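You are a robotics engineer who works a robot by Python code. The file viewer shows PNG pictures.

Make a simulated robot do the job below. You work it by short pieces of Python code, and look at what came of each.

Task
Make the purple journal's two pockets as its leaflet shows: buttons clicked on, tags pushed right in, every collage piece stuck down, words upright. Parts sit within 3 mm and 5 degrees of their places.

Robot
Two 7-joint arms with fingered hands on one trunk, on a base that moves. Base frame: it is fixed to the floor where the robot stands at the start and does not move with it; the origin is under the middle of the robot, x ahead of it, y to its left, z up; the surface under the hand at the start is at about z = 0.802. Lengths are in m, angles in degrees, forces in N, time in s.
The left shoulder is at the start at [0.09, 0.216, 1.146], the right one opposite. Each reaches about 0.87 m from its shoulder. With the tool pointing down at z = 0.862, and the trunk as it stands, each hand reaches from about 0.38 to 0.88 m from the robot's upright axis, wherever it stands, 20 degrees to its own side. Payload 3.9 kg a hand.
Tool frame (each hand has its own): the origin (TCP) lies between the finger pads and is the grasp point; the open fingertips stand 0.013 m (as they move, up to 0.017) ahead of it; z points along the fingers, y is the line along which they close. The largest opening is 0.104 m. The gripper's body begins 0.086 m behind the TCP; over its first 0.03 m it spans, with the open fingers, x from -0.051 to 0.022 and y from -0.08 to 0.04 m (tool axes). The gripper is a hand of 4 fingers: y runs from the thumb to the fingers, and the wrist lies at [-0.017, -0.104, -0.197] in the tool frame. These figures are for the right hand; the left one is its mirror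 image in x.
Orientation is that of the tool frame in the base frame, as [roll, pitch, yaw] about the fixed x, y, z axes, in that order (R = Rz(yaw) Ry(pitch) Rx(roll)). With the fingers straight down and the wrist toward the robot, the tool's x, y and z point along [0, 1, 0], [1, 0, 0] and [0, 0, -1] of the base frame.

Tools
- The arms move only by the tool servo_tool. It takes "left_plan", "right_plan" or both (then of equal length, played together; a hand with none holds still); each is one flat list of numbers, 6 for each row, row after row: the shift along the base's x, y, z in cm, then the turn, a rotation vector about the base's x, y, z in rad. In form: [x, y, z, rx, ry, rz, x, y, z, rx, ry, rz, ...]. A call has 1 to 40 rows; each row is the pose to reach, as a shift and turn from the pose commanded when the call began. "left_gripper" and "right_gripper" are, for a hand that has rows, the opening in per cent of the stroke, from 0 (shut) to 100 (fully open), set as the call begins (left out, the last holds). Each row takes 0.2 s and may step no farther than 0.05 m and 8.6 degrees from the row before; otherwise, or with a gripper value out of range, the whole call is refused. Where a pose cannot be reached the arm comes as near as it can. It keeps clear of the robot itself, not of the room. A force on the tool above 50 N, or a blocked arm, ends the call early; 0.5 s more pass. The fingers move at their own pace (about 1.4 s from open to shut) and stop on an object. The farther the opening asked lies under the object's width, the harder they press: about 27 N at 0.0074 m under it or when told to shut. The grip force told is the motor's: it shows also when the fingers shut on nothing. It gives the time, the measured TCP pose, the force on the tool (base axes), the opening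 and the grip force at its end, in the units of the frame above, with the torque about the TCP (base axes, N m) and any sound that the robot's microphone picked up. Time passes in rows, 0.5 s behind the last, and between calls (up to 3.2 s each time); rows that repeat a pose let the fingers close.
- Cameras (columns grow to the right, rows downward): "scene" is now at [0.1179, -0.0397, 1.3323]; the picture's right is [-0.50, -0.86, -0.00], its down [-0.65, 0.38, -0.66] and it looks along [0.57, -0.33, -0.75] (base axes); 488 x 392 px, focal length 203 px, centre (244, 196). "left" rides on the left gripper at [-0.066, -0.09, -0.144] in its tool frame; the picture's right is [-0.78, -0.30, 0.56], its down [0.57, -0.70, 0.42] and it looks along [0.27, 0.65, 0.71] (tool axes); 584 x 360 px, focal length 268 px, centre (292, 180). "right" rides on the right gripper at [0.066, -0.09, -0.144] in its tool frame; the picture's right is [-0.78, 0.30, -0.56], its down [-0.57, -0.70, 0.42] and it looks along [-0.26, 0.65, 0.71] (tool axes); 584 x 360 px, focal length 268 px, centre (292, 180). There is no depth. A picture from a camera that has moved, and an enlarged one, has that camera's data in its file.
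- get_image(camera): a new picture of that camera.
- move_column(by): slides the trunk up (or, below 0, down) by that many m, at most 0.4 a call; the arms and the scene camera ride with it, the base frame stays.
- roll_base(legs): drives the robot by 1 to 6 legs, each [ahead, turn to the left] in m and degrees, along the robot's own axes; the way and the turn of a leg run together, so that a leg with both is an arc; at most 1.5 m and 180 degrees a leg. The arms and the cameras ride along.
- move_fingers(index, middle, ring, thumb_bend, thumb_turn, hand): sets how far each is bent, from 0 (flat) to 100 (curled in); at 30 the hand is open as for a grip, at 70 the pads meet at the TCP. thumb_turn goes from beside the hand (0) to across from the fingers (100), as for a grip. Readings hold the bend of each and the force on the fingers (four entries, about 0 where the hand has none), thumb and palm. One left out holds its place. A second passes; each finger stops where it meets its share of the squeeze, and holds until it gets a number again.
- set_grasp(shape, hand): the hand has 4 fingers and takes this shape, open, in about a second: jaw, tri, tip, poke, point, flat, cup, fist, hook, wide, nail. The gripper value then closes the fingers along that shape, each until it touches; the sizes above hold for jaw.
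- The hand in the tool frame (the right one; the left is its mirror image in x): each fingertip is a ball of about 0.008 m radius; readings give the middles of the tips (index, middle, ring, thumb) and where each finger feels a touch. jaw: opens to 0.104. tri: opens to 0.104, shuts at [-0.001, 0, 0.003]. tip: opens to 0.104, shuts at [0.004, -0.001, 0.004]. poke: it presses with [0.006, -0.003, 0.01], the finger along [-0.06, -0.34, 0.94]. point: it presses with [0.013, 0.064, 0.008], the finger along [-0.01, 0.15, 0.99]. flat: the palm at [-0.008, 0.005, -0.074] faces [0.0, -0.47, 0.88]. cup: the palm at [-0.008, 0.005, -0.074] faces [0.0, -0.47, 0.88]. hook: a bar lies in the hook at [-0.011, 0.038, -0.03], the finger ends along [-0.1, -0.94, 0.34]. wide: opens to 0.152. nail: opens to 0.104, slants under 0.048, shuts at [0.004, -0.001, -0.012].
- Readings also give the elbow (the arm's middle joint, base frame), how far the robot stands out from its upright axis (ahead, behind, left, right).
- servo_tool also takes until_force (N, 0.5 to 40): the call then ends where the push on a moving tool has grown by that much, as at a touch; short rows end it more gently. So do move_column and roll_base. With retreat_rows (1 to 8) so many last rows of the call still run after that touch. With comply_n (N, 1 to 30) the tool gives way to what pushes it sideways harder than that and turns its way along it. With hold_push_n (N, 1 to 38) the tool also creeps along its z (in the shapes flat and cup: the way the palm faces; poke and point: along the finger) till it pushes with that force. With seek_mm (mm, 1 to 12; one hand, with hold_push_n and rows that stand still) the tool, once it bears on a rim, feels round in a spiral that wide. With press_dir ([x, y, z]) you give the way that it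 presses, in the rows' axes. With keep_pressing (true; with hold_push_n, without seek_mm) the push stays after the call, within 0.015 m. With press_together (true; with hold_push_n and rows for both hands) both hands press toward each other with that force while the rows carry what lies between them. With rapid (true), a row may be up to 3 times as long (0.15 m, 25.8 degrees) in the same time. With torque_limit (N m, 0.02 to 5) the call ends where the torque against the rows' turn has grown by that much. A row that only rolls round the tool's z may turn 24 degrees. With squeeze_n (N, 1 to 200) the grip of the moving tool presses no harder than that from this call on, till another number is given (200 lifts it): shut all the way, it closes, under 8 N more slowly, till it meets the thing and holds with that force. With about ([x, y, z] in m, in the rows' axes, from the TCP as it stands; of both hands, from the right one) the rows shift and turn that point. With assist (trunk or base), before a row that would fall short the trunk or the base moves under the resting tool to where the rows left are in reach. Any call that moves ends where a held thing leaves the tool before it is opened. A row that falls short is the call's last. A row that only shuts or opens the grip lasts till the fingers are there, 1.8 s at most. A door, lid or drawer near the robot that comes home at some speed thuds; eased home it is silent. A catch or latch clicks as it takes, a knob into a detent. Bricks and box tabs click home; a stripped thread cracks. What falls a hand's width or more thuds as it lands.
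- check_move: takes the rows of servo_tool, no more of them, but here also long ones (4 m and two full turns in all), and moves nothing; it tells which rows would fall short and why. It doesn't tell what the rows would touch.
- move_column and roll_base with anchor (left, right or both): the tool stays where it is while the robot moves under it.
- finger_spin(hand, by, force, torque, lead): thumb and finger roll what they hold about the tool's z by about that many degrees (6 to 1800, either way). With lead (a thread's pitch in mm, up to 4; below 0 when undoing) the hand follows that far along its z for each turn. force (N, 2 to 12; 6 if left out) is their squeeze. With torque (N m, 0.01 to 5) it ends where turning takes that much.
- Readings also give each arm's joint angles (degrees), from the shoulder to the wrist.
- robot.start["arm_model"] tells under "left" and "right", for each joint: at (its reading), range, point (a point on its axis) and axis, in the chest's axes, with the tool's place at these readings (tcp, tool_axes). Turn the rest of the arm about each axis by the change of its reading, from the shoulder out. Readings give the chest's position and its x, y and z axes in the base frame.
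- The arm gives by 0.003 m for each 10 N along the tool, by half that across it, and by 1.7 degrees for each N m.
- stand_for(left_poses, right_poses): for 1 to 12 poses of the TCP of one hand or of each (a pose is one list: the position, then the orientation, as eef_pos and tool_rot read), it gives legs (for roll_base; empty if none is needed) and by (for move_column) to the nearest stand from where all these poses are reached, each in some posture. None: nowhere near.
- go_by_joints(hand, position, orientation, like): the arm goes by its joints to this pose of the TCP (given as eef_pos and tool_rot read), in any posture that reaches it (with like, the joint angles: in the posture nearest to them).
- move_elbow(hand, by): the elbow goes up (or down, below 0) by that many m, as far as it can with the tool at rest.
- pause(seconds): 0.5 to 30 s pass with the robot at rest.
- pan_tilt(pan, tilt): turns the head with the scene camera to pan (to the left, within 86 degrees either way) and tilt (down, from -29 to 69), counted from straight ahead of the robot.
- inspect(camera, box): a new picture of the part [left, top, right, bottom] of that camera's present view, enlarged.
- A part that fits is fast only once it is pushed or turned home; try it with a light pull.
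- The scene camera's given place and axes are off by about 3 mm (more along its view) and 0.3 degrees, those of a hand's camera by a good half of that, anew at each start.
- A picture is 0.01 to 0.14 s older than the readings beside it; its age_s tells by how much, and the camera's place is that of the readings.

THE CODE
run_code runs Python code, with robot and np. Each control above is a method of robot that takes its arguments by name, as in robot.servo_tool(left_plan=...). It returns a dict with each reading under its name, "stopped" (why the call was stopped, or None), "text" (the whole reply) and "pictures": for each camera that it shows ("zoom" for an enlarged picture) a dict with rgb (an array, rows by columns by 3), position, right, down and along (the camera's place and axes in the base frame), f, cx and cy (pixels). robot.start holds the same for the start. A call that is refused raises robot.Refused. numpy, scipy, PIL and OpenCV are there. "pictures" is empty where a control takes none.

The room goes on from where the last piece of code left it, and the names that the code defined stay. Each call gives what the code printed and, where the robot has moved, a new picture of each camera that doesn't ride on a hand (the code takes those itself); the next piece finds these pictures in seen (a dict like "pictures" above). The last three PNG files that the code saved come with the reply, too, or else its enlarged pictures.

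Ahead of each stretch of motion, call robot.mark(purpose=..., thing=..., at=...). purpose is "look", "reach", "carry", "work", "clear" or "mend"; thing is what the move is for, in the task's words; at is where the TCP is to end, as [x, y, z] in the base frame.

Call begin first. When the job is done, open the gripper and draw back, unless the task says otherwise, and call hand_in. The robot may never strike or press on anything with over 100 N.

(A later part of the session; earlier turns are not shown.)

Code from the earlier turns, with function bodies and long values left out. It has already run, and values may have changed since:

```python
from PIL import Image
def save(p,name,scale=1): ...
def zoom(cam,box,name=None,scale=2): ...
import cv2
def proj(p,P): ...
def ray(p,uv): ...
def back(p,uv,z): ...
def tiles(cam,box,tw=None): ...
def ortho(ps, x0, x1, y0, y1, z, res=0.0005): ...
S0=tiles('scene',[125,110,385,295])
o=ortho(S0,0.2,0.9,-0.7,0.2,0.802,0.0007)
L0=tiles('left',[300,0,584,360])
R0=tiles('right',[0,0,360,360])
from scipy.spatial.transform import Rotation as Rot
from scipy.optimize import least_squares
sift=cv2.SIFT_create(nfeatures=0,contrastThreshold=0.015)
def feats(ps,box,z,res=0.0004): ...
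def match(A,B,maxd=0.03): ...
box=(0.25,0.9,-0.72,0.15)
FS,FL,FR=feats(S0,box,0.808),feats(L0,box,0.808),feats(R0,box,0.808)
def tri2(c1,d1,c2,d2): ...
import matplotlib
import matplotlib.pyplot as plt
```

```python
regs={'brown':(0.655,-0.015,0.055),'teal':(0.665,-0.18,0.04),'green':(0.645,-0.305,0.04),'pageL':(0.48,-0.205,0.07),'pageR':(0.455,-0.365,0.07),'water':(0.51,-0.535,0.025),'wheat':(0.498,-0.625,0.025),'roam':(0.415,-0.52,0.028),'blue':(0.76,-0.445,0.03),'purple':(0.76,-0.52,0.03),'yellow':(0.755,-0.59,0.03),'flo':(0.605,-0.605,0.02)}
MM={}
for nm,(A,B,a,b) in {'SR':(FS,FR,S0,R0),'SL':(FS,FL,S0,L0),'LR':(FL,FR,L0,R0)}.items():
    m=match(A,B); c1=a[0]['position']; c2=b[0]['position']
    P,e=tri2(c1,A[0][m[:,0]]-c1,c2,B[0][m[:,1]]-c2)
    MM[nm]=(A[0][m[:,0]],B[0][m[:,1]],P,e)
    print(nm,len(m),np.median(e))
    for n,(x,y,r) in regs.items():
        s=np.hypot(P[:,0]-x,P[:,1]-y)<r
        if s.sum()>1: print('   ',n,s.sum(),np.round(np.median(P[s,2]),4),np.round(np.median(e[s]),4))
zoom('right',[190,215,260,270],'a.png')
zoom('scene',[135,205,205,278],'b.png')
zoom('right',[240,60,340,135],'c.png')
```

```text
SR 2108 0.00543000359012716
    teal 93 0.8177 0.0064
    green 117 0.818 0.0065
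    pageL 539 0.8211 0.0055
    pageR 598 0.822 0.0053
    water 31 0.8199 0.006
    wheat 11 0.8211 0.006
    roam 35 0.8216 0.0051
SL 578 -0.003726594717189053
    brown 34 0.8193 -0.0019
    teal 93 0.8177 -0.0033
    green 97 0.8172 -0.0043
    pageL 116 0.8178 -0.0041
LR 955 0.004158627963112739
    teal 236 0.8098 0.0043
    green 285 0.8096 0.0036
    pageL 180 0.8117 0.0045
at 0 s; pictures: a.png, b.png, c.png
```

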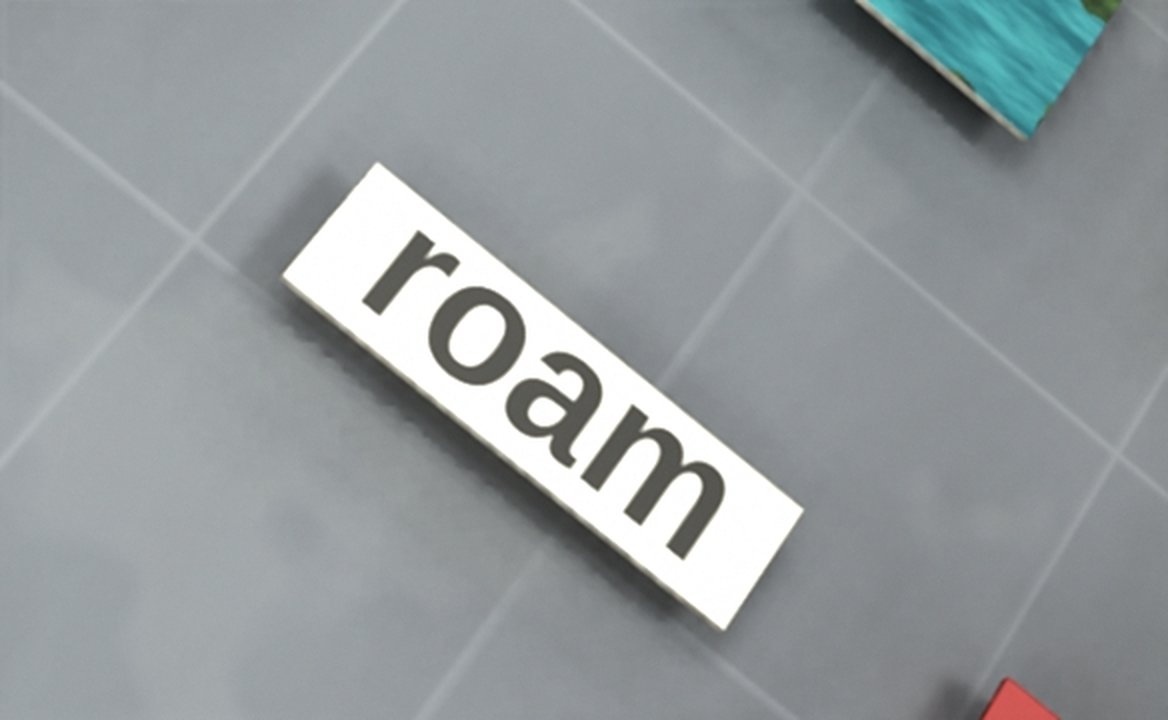

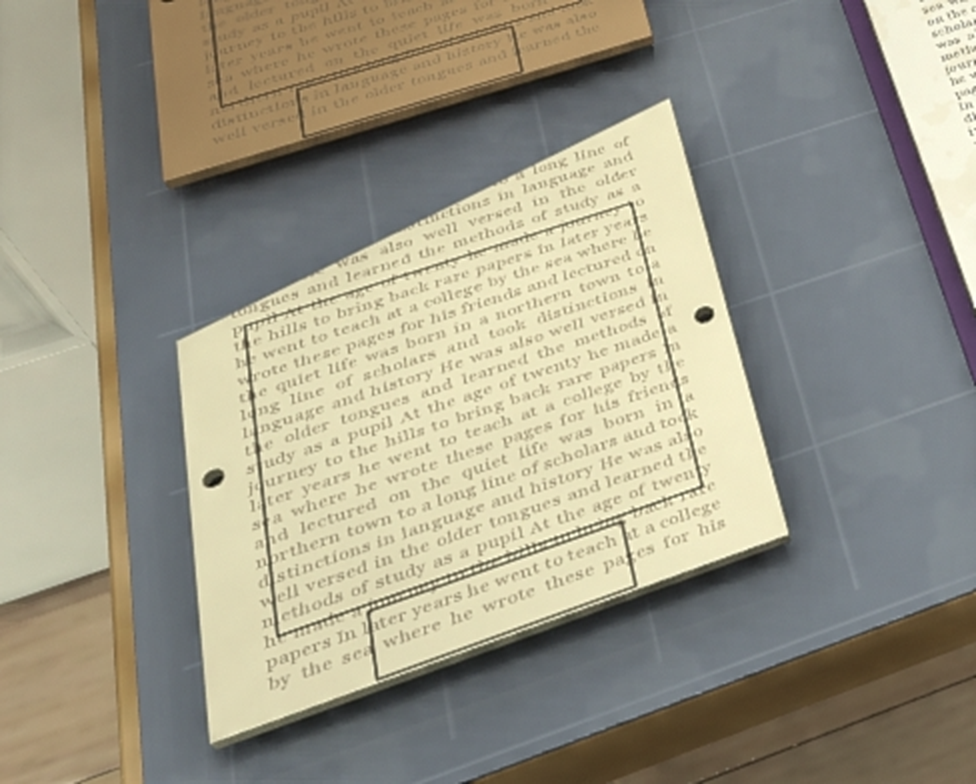

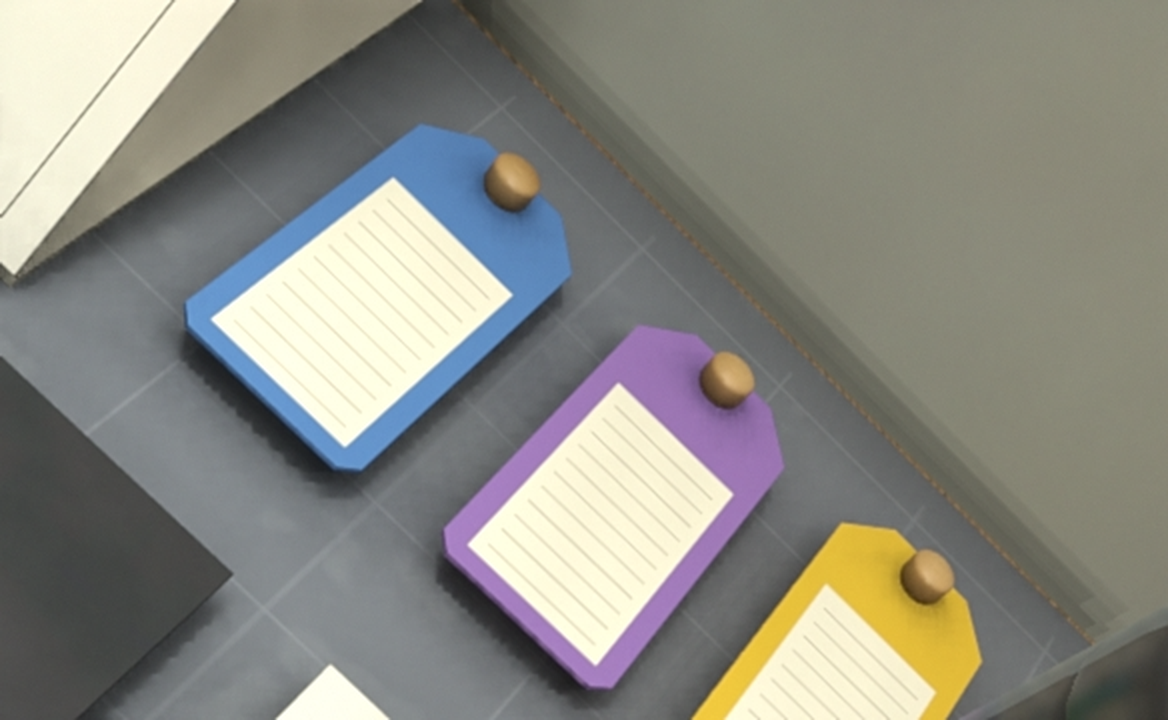

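```python
CAL={c:np.zeros(6) for c in ['scene','left','right']}
def axesof(p):
    A=np.stack([p['right'],p['down'],p['along']],1); U,_,Vt=np.linalg.svd(A); return U@Vt
def corr(p,c):
    A=axesof(p); A2=A@Rot.from_rotvec(c[3:]).as_matrix()
    q=dict(p); q['position']=p['position']+A@c[:3]; q['right'],q['down'],q['along']=A2.T; return q
def camdir(p,P):  # nominal world point -> direction in camera frame
    d=(P-p['position'])@axesof(p); return d/d[...,2:3]
def backd(p,c,d,z):
    A=axesof(p); o=p['position']+A@c[:3]; w=d@(A@Rot.from_rotvec(c[3:]).as_matrix()).T
    return o+w*((z-o[2])/w[:,2])[:,None]
V={'S':(S0[0],'scene'),'L':(L0[0],'left'),'R':(R0[0],'right')}
grp={'brown':0,'teal':1,'green':1,'pageL':2,'pageR':2,'water':3,'wheat':3,'roam':4}
obs=[]
for nm,(PA,PB,P,e) in MM.items():
    for n,g in grp.items():
        x,y,r=regs[n]; s=np.where(np.hypot(P[:,0]-x,P[:,1]-y)<r*1.15)[0]
        if len(s)<5: continue
        s=s[(abs(P[s,2]-np.median(P[s,2]))<0.002)&(abs(e[s]-np.median(e[s]))<0.0015)]
        s=s[:: max(1,len(s)//120)]
        obs.append((nm[0],nm[1],g,camdir(V[nm[0]][0],PA[s]),camdir(V[nm[1]][0],PB[s])))
ci={'scene':0,'left':1,'right':2}
sig=np.array([.003,.003,.004,.0052,.0052,.0052]+[.0018,.0018,.0025,.003,.003,.003]*2)
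def res(x):
    out=[]
    for a,b,g,da,db in obs:
        pa=backd(V[a][0],x[6*ci[V[a][1]]:][:6],da,x[18+g]); pb=backd(V[b][0],x[6*ci[V[b][1]]:][:6],db,x[18+g])
        out.append(((pa-pb)[:,:2]/0.0003).ravel())
    out.append(x[:18]/sig)
    return np.concatenate(out)
x0=np.r_[np.zeros(18),[0.81]*5]
s=least_squares(res,x0,loss='soft_l1',x_scale=0.001)
print(np.round(s.x[:18].reshape(3,6)*1000,2)); print(s.x[18:]); print(np.std(s.fun)*0.3,'mm')
C=np.linalg.inv(s.jac.T@s.jac); print(np.round(np.sqrt(np.diag(C))*1000,2))
for c in ci: CAL[c]=s.x[6*ci[c]:][:6]
def cs(ps,cam): return [corr(p,CAL[cam]) for p in ps]
a=ortho(cs(S0,'scene'),0.28,0.88,-0.72,0.12,0.802,0.0006); b=ortho(cs(R0,'right'),0.28,0.88,-0.72,0.12,0.802,0.0006)
Image.fromarray((a//2+b//2)).save('a.png')
```

```text
[[  0.67 -22.53  28.91  -3.73   1.6    0.42]
 [ 11.33   0.29 -14.06  -4.27   1.21  -0.54]
 [ -4.64 -28.1   -0.76   3.05   1.29   1.42]]
[0.86471587 0.86255538 0.86471621 0.86258064 0.86252161]
0.16664175458521752 mm
[ 3.07 11.66 14.9   0.45  1.64  1.79  5.79  1.8   4.66  1.85  1.51  1.74
  3.7  14.44  2.65  1.39  1.13  1.7  22.28 22.4  22.28 22.4  22.4 ]
at 0 s; pictures: a.png
```

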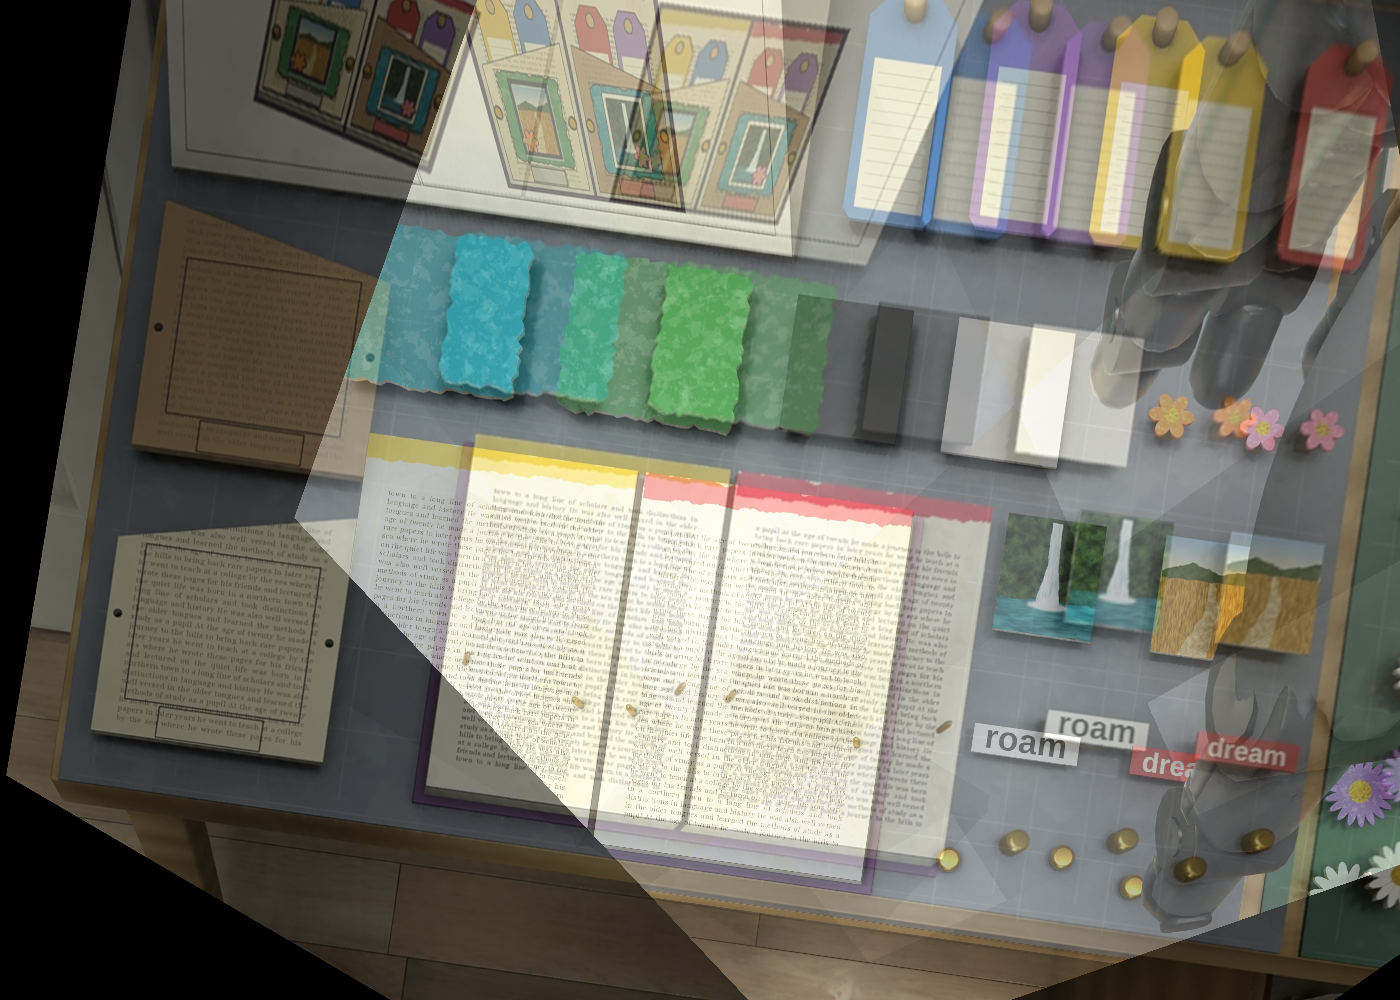

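```python
def projd(p,c,P):
    A=axesof(p); o=p['position']+A@c[:3]; d=(P-o)@(A@Rot.from_rotvec(c[3:]).as_matrix()); return d/d[:,2:3]
def rob(r): return np.sign(r)*np.sqrt(2*(np.sqrt(1+r*r)-1))
def res(x):
    out=[]
    for a,b,g,da,db in obs:
        pa=backd(V[a][0],x[6*ci[V[a][1]]:][:6],da,x[18+g]); e=projd(V[b][0],x[6*ci[V[b][1]]:][:6],pa)-db
        out.append(rob((e[:,:2]/0.0008).ravel()))
    out.append(x[:18]/sig)
    return np.concatenate(out)
s=least_squares(res,x0,x_scale=0.001)
print(np.round(s.x[:18].reshape(3,6)*1000,2)); print(s.x[18:]); print(np.std(s.fun))
C=np.linalg.inv(s.jac.T@s.jac); print(np.round(np.sqrt(np.diag(C))*1000,2))
for c in ci: CAL[c]=s.x[6*ci[c]:][:6]
a=ortho(cs(S0,'scene'),0.28,0.88,-0.72,0.12,0.802,0.0006); b=ortho(cs(R0,'right'),0.28,0.88,-0.72,0.12,0.802,0.0006)
Image.fromarray((a//2+b//2)).save('a.png')
```

```text
[[-2.64  1.83 -0.11 -3.35  2.03  1.14]
 [ 0.29  0.07 -2.6  -3.22  1.1  -0.17]
 [ 0.47 -0.23  1.94  2.88  1.96  2.13]]
[0.81588556 0.81347795 0.81583967 0.81349524 0.81340648]
0.41959311731654864
[1.44 1.5  2.08 0.38 1.3  1.4  1.5  1.29 1.74 1.4  1.28 1.41 1.31 1.57
 1.62 1.1  0.9  1.34 2.81 2.83 2.81 2.83 2.83]
at 0 s; pictures: a.png
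```

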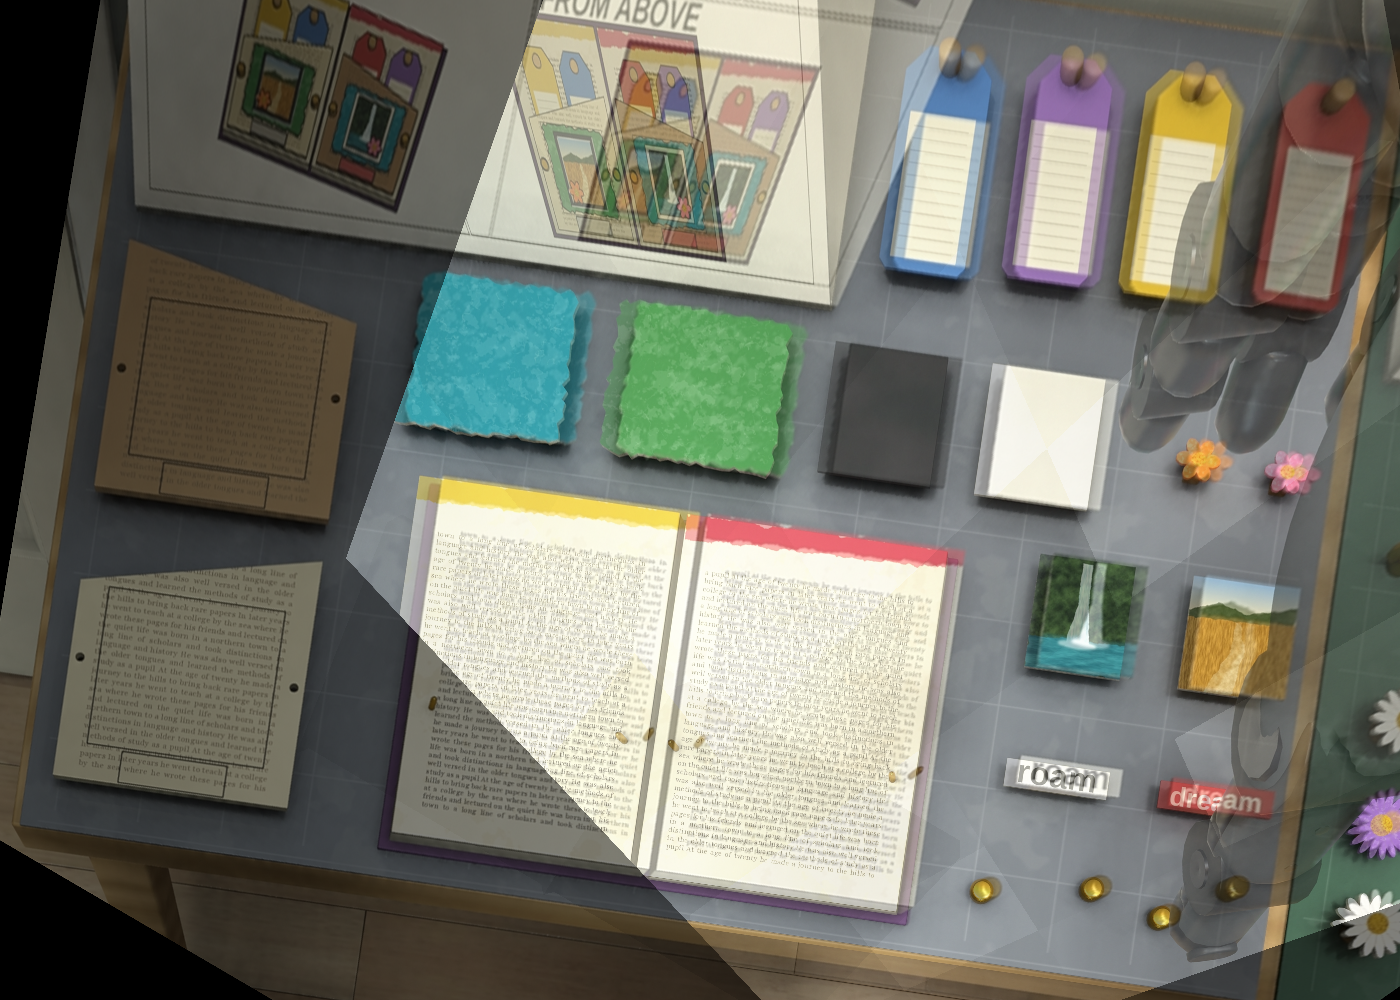

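```python
def sweep(A,B,box,zs,res=0.0003,hp=6):
    out=[]
    for z in zs:
        ims=[]
        for ps in (A,B):
            g=ortho(near(ps,box,z),*box,z,res).astype(np.float32).mean(-1)
            g=cv2.GaussianBlur(g,(0,0),1.2)-cv2.GaussianBlur(g,(0,0),hp); ims.append(g[8:-8,8:-8])
        a,b=ims; out.append((a*b).sum()/np.sqrt((a*a).sum()*(b*b).sum()+1e-9))
    out=np.array(out); i=out.argmax()
    z=zs[i]
    if 0<i<len(zs)-1: z+= (zs[1]-zs[0])*0.5*(out[i-1]-out[i+1])/(out[i-1]-2*out[i]+out[i+1])
    return round(float(z),4),round(float(out[i]),2)
def near(ps,box,z):
    P=np.array([[x,y,z] for x in box[:2] for y in box[2:]]); o=[]
    for p in ps:
        uv=proj(p,P); H,W=p['rgb'].shape[:2]
        if uv[:,0].max()>0 and uv[:,0].min()<W and uv[:,1].max()>0 and uv[:,1].min()<H: o.append(p)
    return o
Sc,Rc,Lc=cs(S0,'scene'),cs(R0,'right'),cs(L0,'left')
zs=np.arange(0.798,0.83,0.0005)
for n,b in {'mat1':(0.435,0.462,-0.58,-0.48),'mat2':(0.36,0.39,-0.56,-0.47),'mat3':(0.55,0.568,-0.58,-0.49),'mat4':(0.675,0.695,-0.52,-0.40),'blue':(0.73,0.79,-0.455,-0.425),'purple':(0.72,0.78,-0.53,-0.50),'white':(0.57,0.66,-0.55,-0.46),'black':(0.585,0.67,-0.45,-0.37),'flo':(0.594,0.612,-0.609,-0.591),'flo2':(0.586,0.604,-0.662,-0.644)}.items():
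    print(n,sweep(Sc,Rc,b,zs))
for n,b in {'mat5':(0.56,0.68,-0.115,-0.1),'mat6':(0.55,0.57,-0.12,-0.02)}.items():
    print(n,sweep(Sc,Lc,b,zs))
```

```text
mat1 (0.8019, 0.91)
mat2 (0.8018, 0.69)
mat3 (0.814, 0.88)
mat4 (0.8189, 0.77)
blue (0.8155, 0.83)
purple (0.8134, 0.85)
white (0.8131, 0.9)
black (0.8087, 0.66)
flo (0.8132, 0.47)
flo2 (0.8135, 0.8)
mat5 (0.8019, 0.79)
mat6 (0.8159, 0.68)
at 0 s; pictures: none, as the robot has not moved
```

```python
def orthoplane(ps,O,eu,ev,w,h,res):
    # picture: right = eu, down = ev
    a=(np.arange(int(w/res))+.5)*res; b=(np.arange(int(h/res))+.5)*res
    A,B=np.meshgrid(a,b); P=np.asarray(O)+A[...,None]*eu+B[...,None]*ev
    out=np.zeros(A.shape+(3,),np.uint8); best=np.zeros(A.shape)
    cor=P[[0,0,-1,-1],[0,-1,0,-1]]
    for p in ps:
        H,W=p['rgb'].shape[:2]; uv=proj(p,cor)
        if not(uv[:,0].max()>0 and uv[:,0].min()<W and uv[:,1].max()>0 and uv[:,1].min()<H): continue
        uv=proj(p,P)
        m=np.minimum(np.minimum(uv[...,0],W-uv[...,0]),np.minimum(uv[...,1],H-uv[...,1]))
        m[((P-p['position'])@p['along'])<=0]=-1
        im=cv2.remap(p['rgb'].astype(np.uint8),(uv[...,0]-.5).astype(np.float32),(uv[...,1]-.5).astype(np.float32),cv2.INTER_CUBIC)
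        s=m>best; out[s]=im[s]; best[s]=m[s]
    return out
# leaflet plane from L-S matches
S1=tiles('scene',[100,70,250,190]); S1c=cs(S1,'scene')
th=np.radians(-8); U=np.array([np.cos(th),np.sin(th),0]); Vv=np.array([-np.sin(th),np.cos(th),0]); Z=np.array([0,0,1.])
lean=np.radians(22); up=np.sin(lean)*U+np.cos(lean)*Z
O=np.array([0.755,0.06,0.805])+0.36*up
ia=orthoplane(S1c,O,-Vv,-up,0.48,0.38,0.0004); ib=orthoplane(Lc,O,-Vv,-up,0.48,0.38,0.0004)
ka,da=sift.detectAndCompute(cv2.cvtColor(ia,cv2.COLOR_RGB2GRAY),None); kb,db=sift.detectAndCompute(cv2.cvtColor(ib,cv2.COLOR_RGB2GRAY),None)
m=[a for a,b in cv2.BFMatcher().knnMatch(da,db,k=2) if a.distance<0.6*b.distance]
f=lambda k:O+(k.pt[0]+.5)*0.0004*-Vv+(k.pt[1]+.5)*0.0004*-up
PA=np.array([f(ka[a.queryIdx]) for a in m]); PB=np.array([f(kb[a.trainIdx]) for a in m])
P,e=tri2(S1c[0]['position'],PA-S1c[0]['position'],Lc[0]['position'],PB-Lc[0]['position'])
P=P[abs(e)<0.001]
for it in range(4):
    c=P.mean(0); n=np.linalg.svd(P-c,full_matrices=False)[2][2]; d=(P-c)@n; P=P[abs(d)<max(0.001,2*d.std())]
if n[0]>0:n=-n
print(len(P),c,n,np.degrees(np.arcsin(n[2])),np.degrees(np.arctan2(-n[1],-n[0])))
LFc,LFn=c,n
er=np.cross(Z,n); er/=np.linalg.norm(er); upv=np.cross(n,er); print(er,upv)
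O=c-0.3*er+0.25*upv
Image.fromarray(orthoplane(Lc,O,er,-upv,0.56,0.42,0.0004)).save('a.png')
Image.fromarray(orthoplane(S1c,O,er,-upv,0.56,0.42,0.0004)).save('b.png')
LFO,LFr,LFu=O,er,upv
```

```text
549 [ 0.78135313 -0.20895909  0.92162662] [-0.85789743  0.12200894  0.49912505] 29.94213069391715 -8.094243221244279
[-0.14080176 -0.99003781  0.        ] [ 0.49415267 -0.07027769  0.86652997]
at 0 s; pictures: a.png, b.png
```

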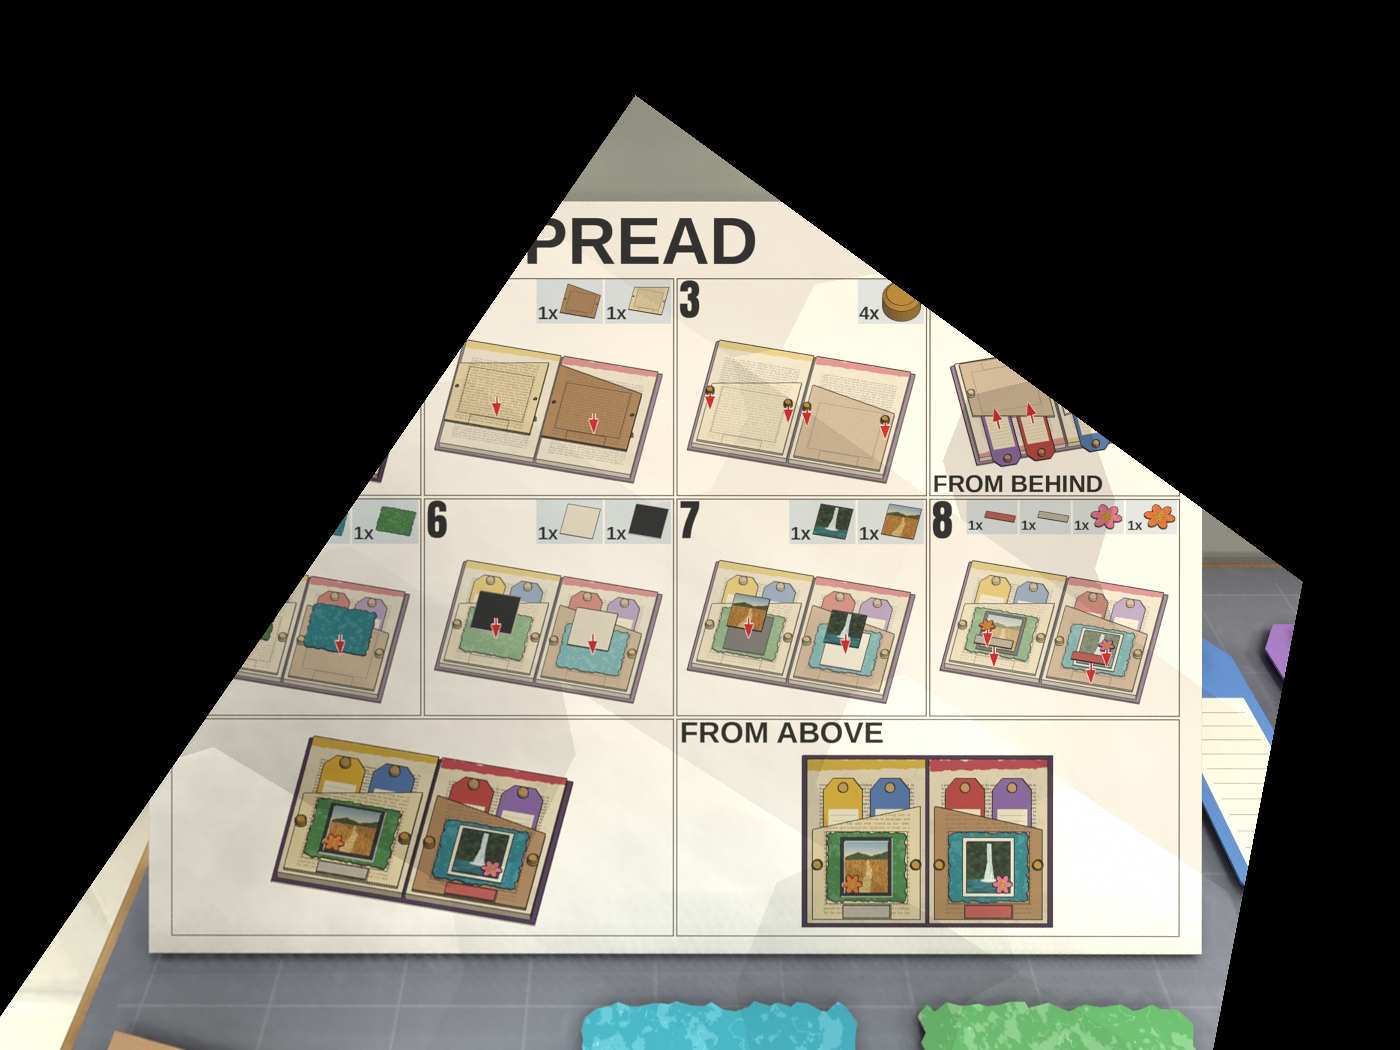

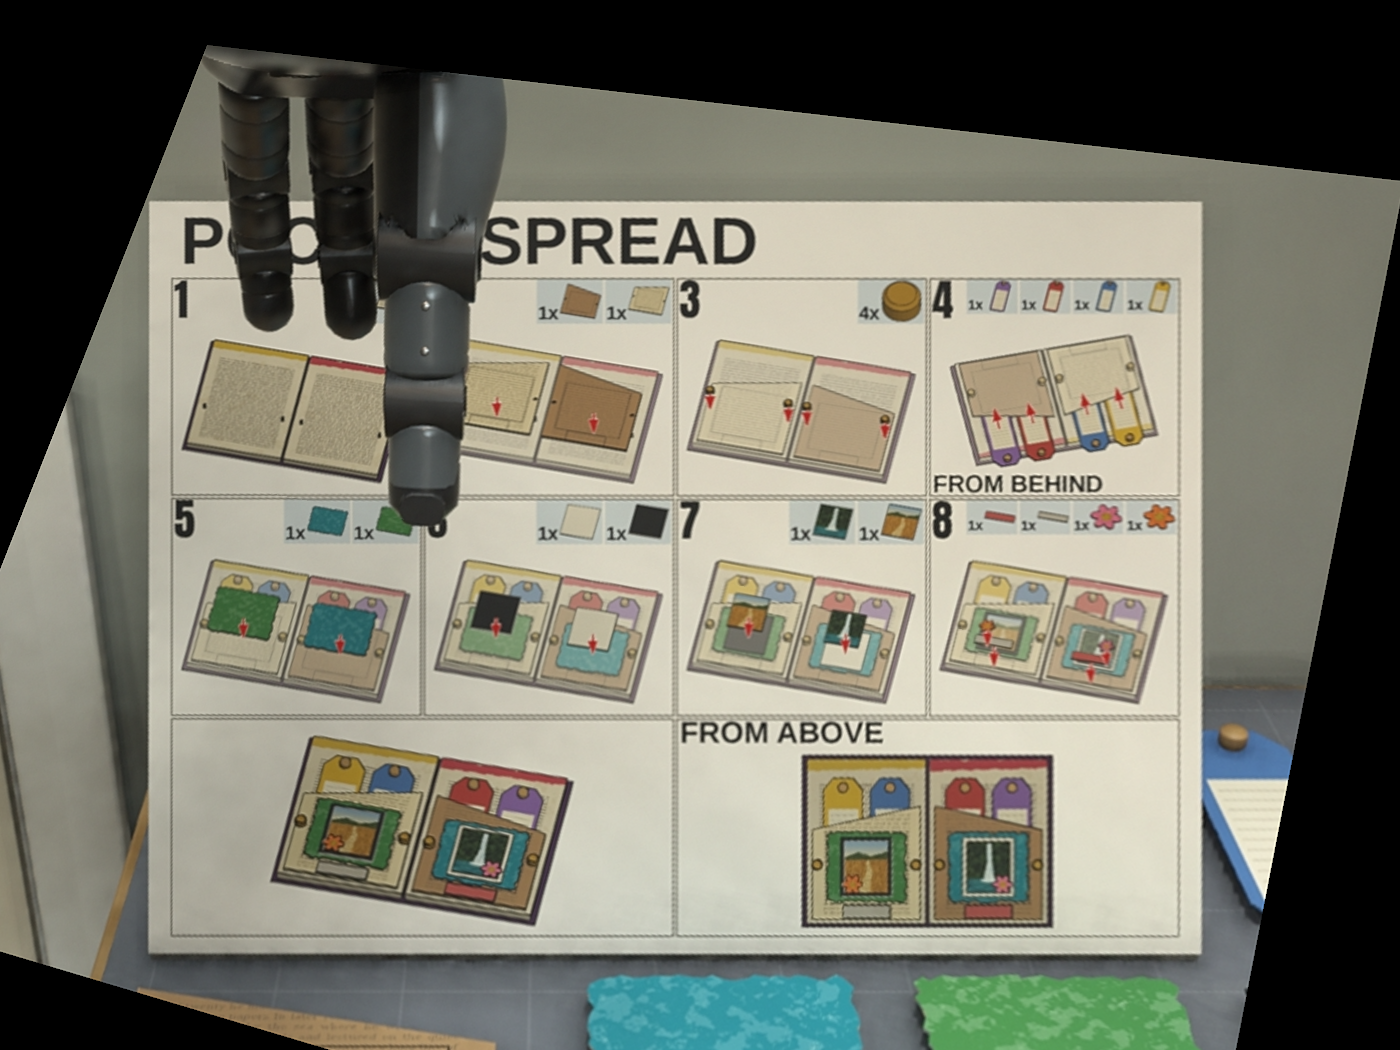

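```python
O2=LFO+(795*0.0004)*LFr-(748*0.0004)*LFu
# average several shots to cut grain
acc=[]
for k in range(4):
    ps=cs(tiles('left',[432,96,530,176]),'left')
    acc.append(orthoplane(ps,O2,LFr,-LFu,0.106,0.075,0.00007).astype(float))
FA=np.mean(acc,0).astype(np.uint8)
Image.fromarray(FA).save('a.png'); print(FA.shape)
th=np.radians(-8.09); U=np.array([np.cos(th),np.sin(th),0]); Vv=np.array([-np.sin(th),np.cos(th),0])
Oj=np.array([0.465,-0.28,0.8158])+0.12*U+0.175*Vv
Image.fromarray(orthoplane(Sc,Oj,-Vv,-U,0.35,0.24,0.00025)).save('b.png')
Op=np.array([0.56,0.0,0.8159])+0.18*U+0.09*Vv
Image.fromarray(orthoplane(Sc,Op,-Vv,-U,0.18,0.36,0.00025)).save('c.png')
```

```text
(1071, 1514, 3)
at 0 s; pictures: a.png, b.png, c.png
```

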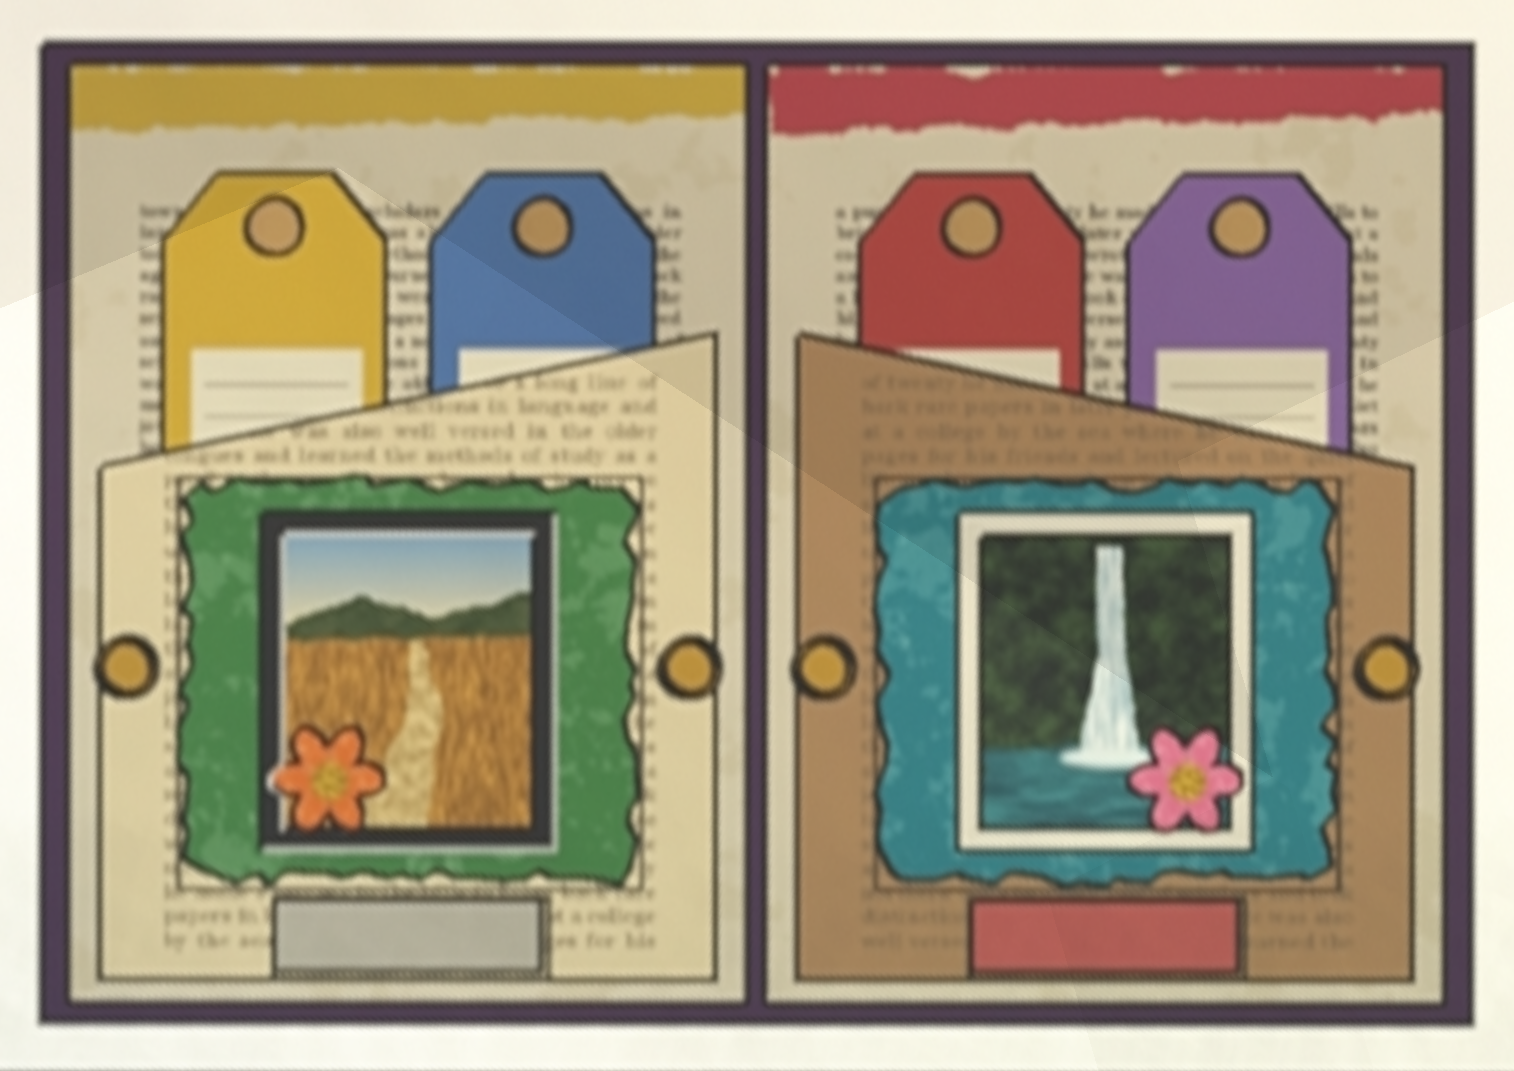

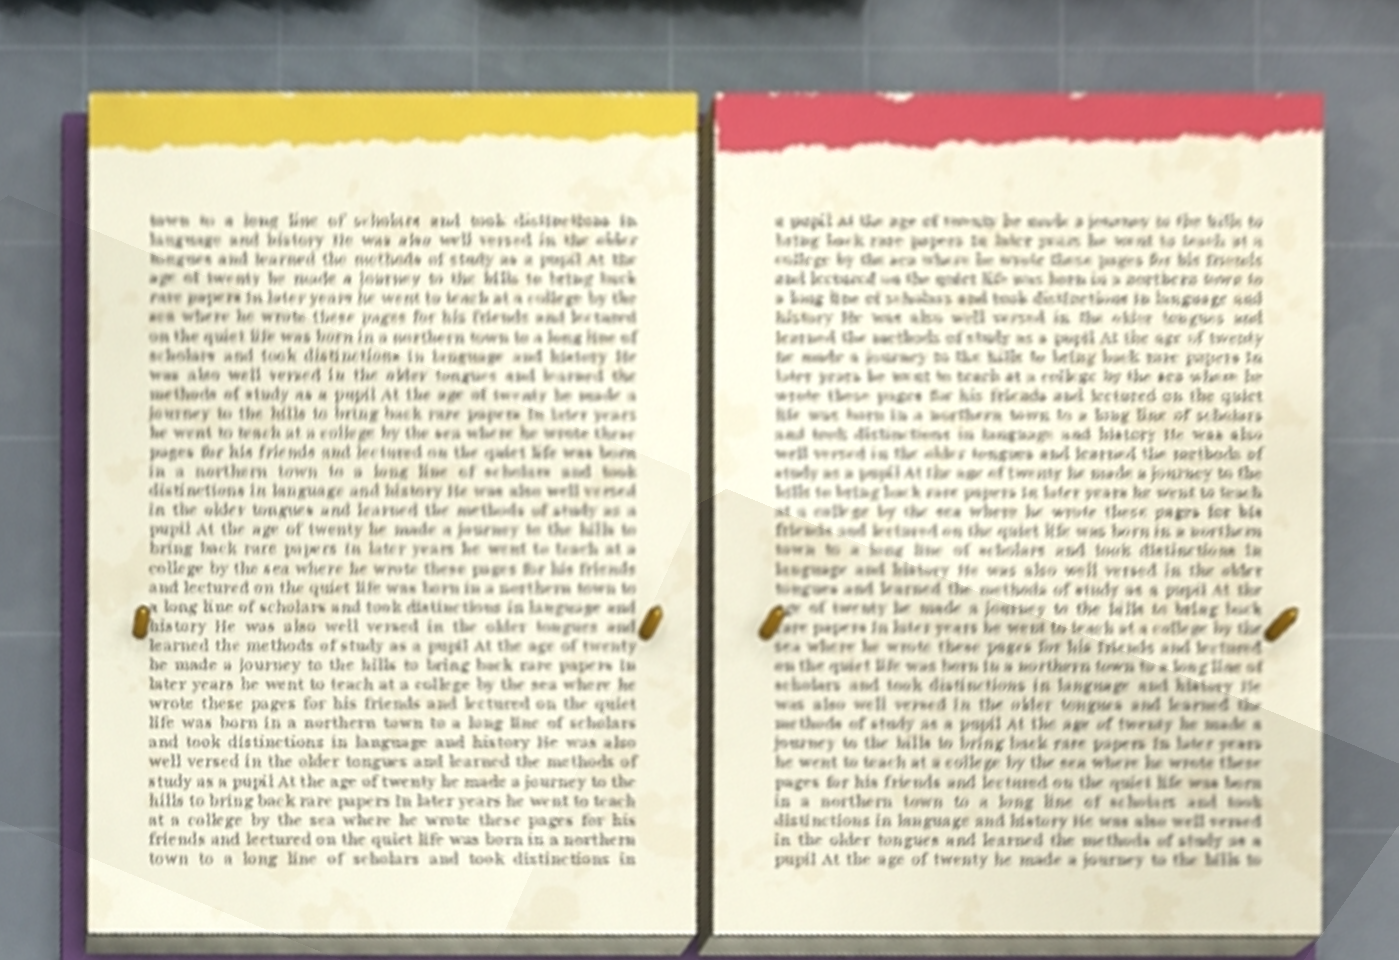

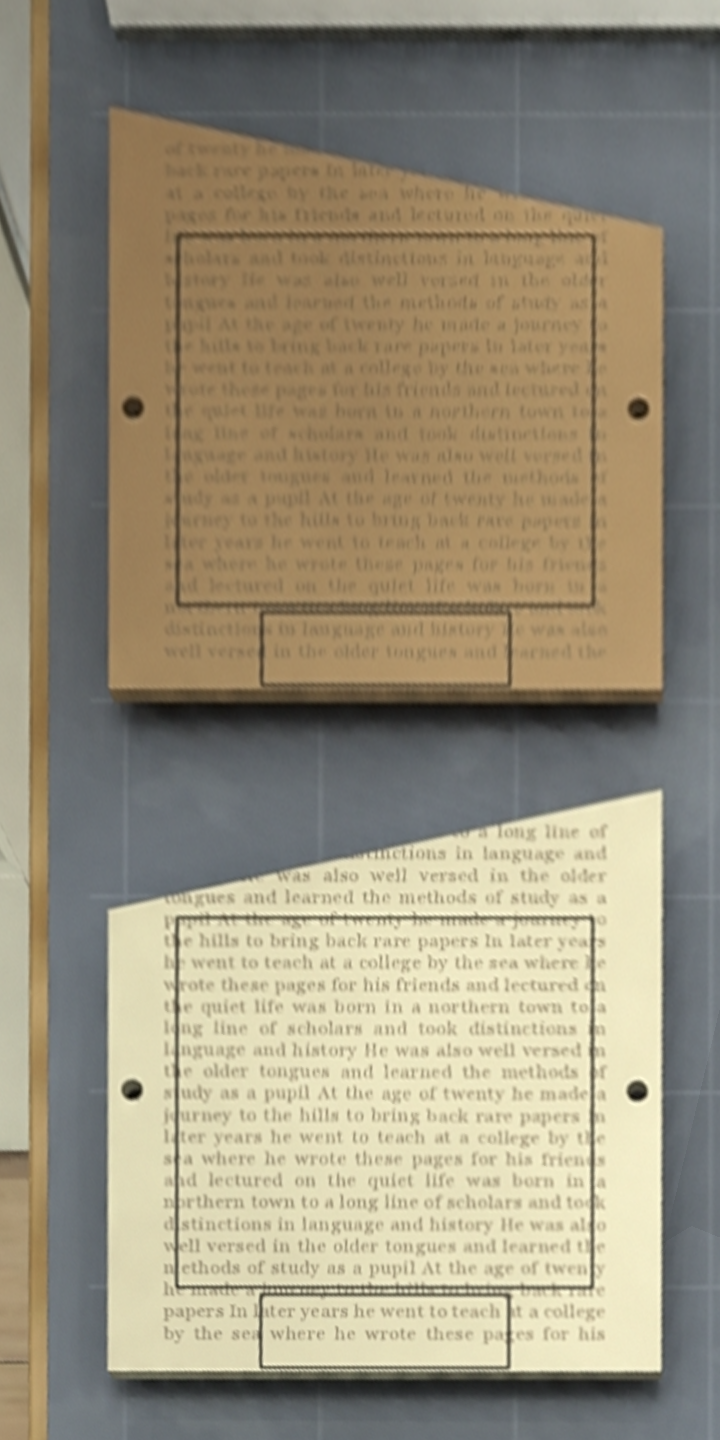

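```python
zoom('scene',[95,60,185,140],'a.png')
zoom('scene',[325,95,415,170],'b.png')
zoom('left',[215,110,315,200],'c.png')
```

```text
at 0 s; pictures: a.png, b.png, c.png
```

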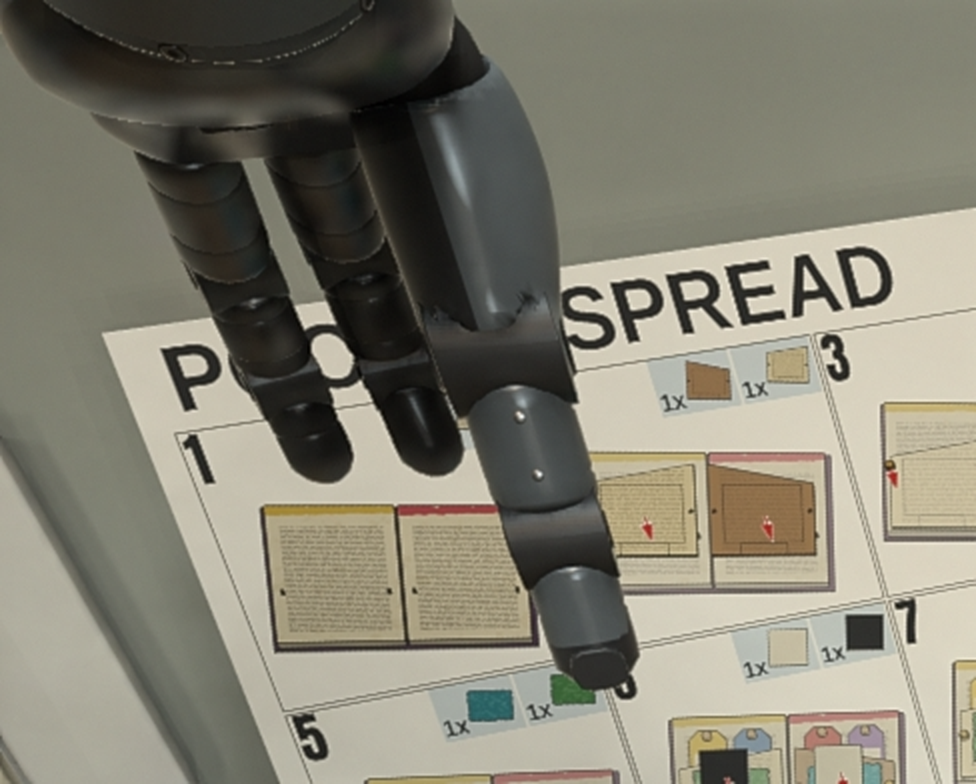

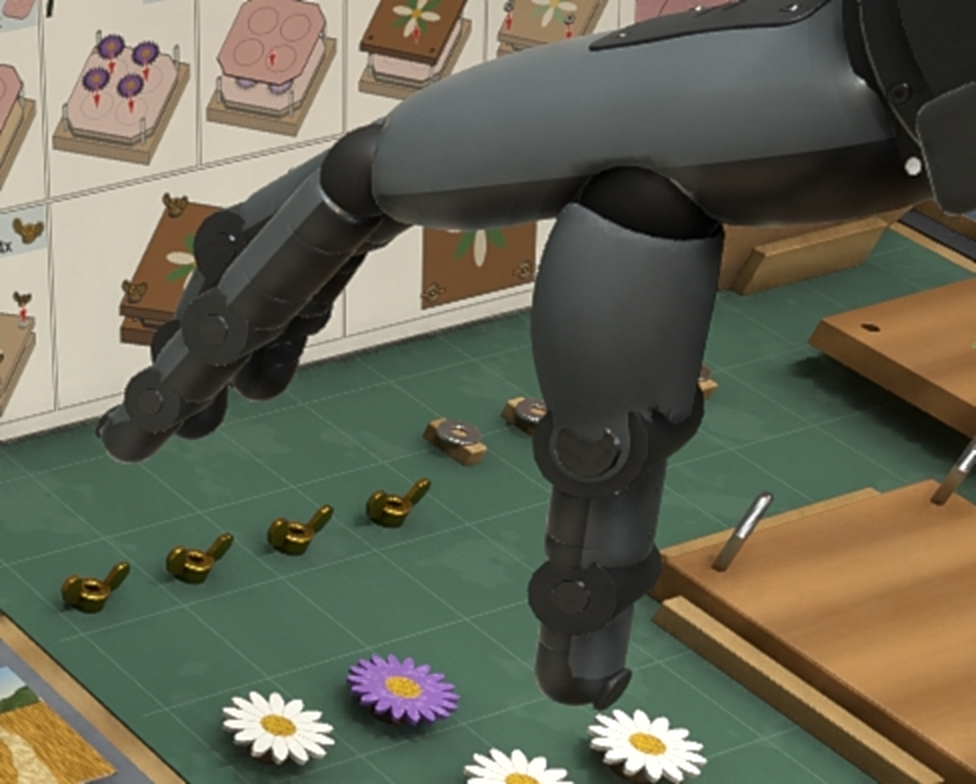

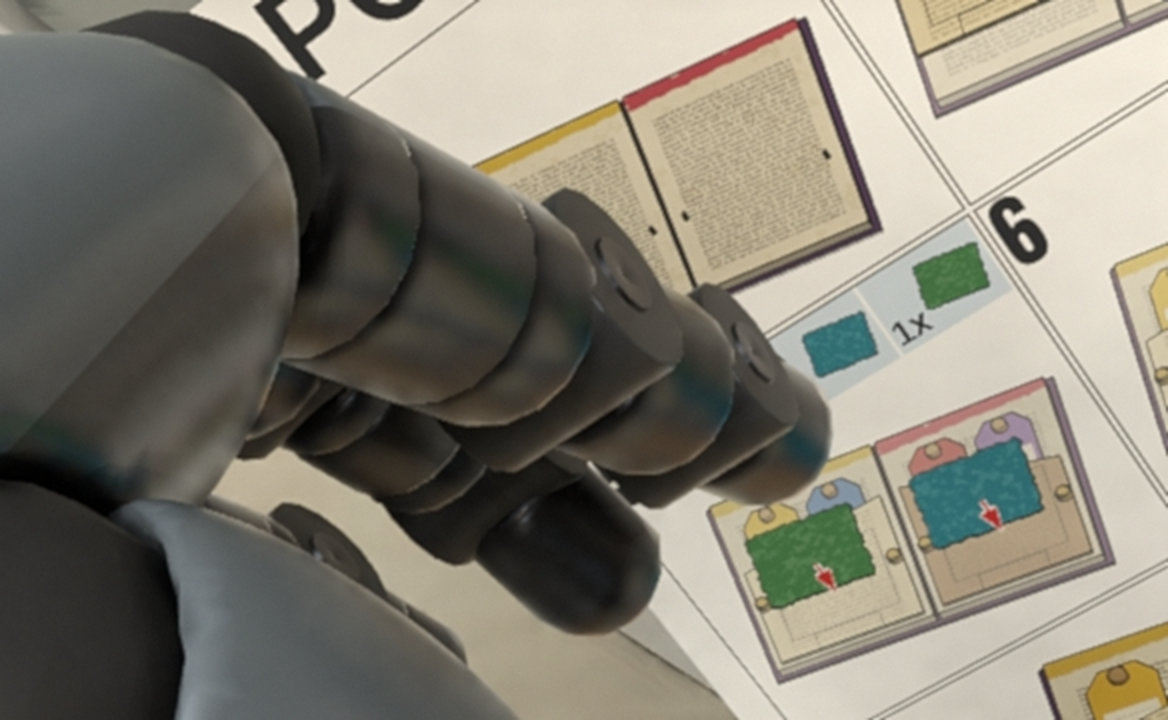

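```python
# table frame: a = up the page, b = to the left; origin = base origin
def T2W(a,b,z=0.): return a*U+b*Vv+z*Z
def W2T(P): P=np.asarray(P); return np.stack([P@U,P@Vv,P[...,2]],-1)
from PIL import ImageDraw
def tmap(ps,a0,a1,b0,b1,z,res=0.00025,grid=0.01,name=None,marks=()):
    im=Image.fromarray(orthoplane(ps,T2W(a1,b1,z),-Vv,-U,b1-b0,a1-a0,res))
    d=ImageDraw.Draw(im)
    if grid:
        for a in np.arange(np.ceil(a0/grid)*grid,a1,grid):
            y=(a1-a)/res; d.line([0,y,8,y],fill=(255,0,0)); d.text((10,y-5),'%d'%round(a*1000),fill=(255,0,0))
        for b in np.arange(np.ceil(b0/grid)*grid,b1,grid):
            x=(b1-b)/res; d.line([x,0,x,8],fill=(255,0,0)); d.text((x-10,10),'%d'%round(b*1000),fill=(255,0,0))
    for m in marks:
        pts=[((b1-q[1])/res-.5,(a1-q[0])/res-.5) for q in np.atleast_2d(m)]
        if len(pts)==1:
            x,y=pts[0]; d.line([x-6,y,x+6,y],fill=(255,0,255)); d.line([x,y-6,x,y+6],fill=(255,0,255))
        else: d.line(pts+[pts[0]],fill=(255,0,255))
    if name: im.save(name)
    return np.array(im)
tmap(Sc,0.38,0.70,-0.60,-0.28,0.8135,name='a.png',grid=0.02)
tmap(Sc,0.72,0.92,-0.60,-0.26,0.8135,name='b.png',grid=0.02)
tmap(Rc,0.72,0.92,-0.60,-0.26,0.8135,name='c.png',grid=0.02)
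print(W2T(Oj))
```

```text
[ 0.61977639 -0.03677478  0.8158    ]
at 0 s; pictures: a.png, b.png, c.png
```

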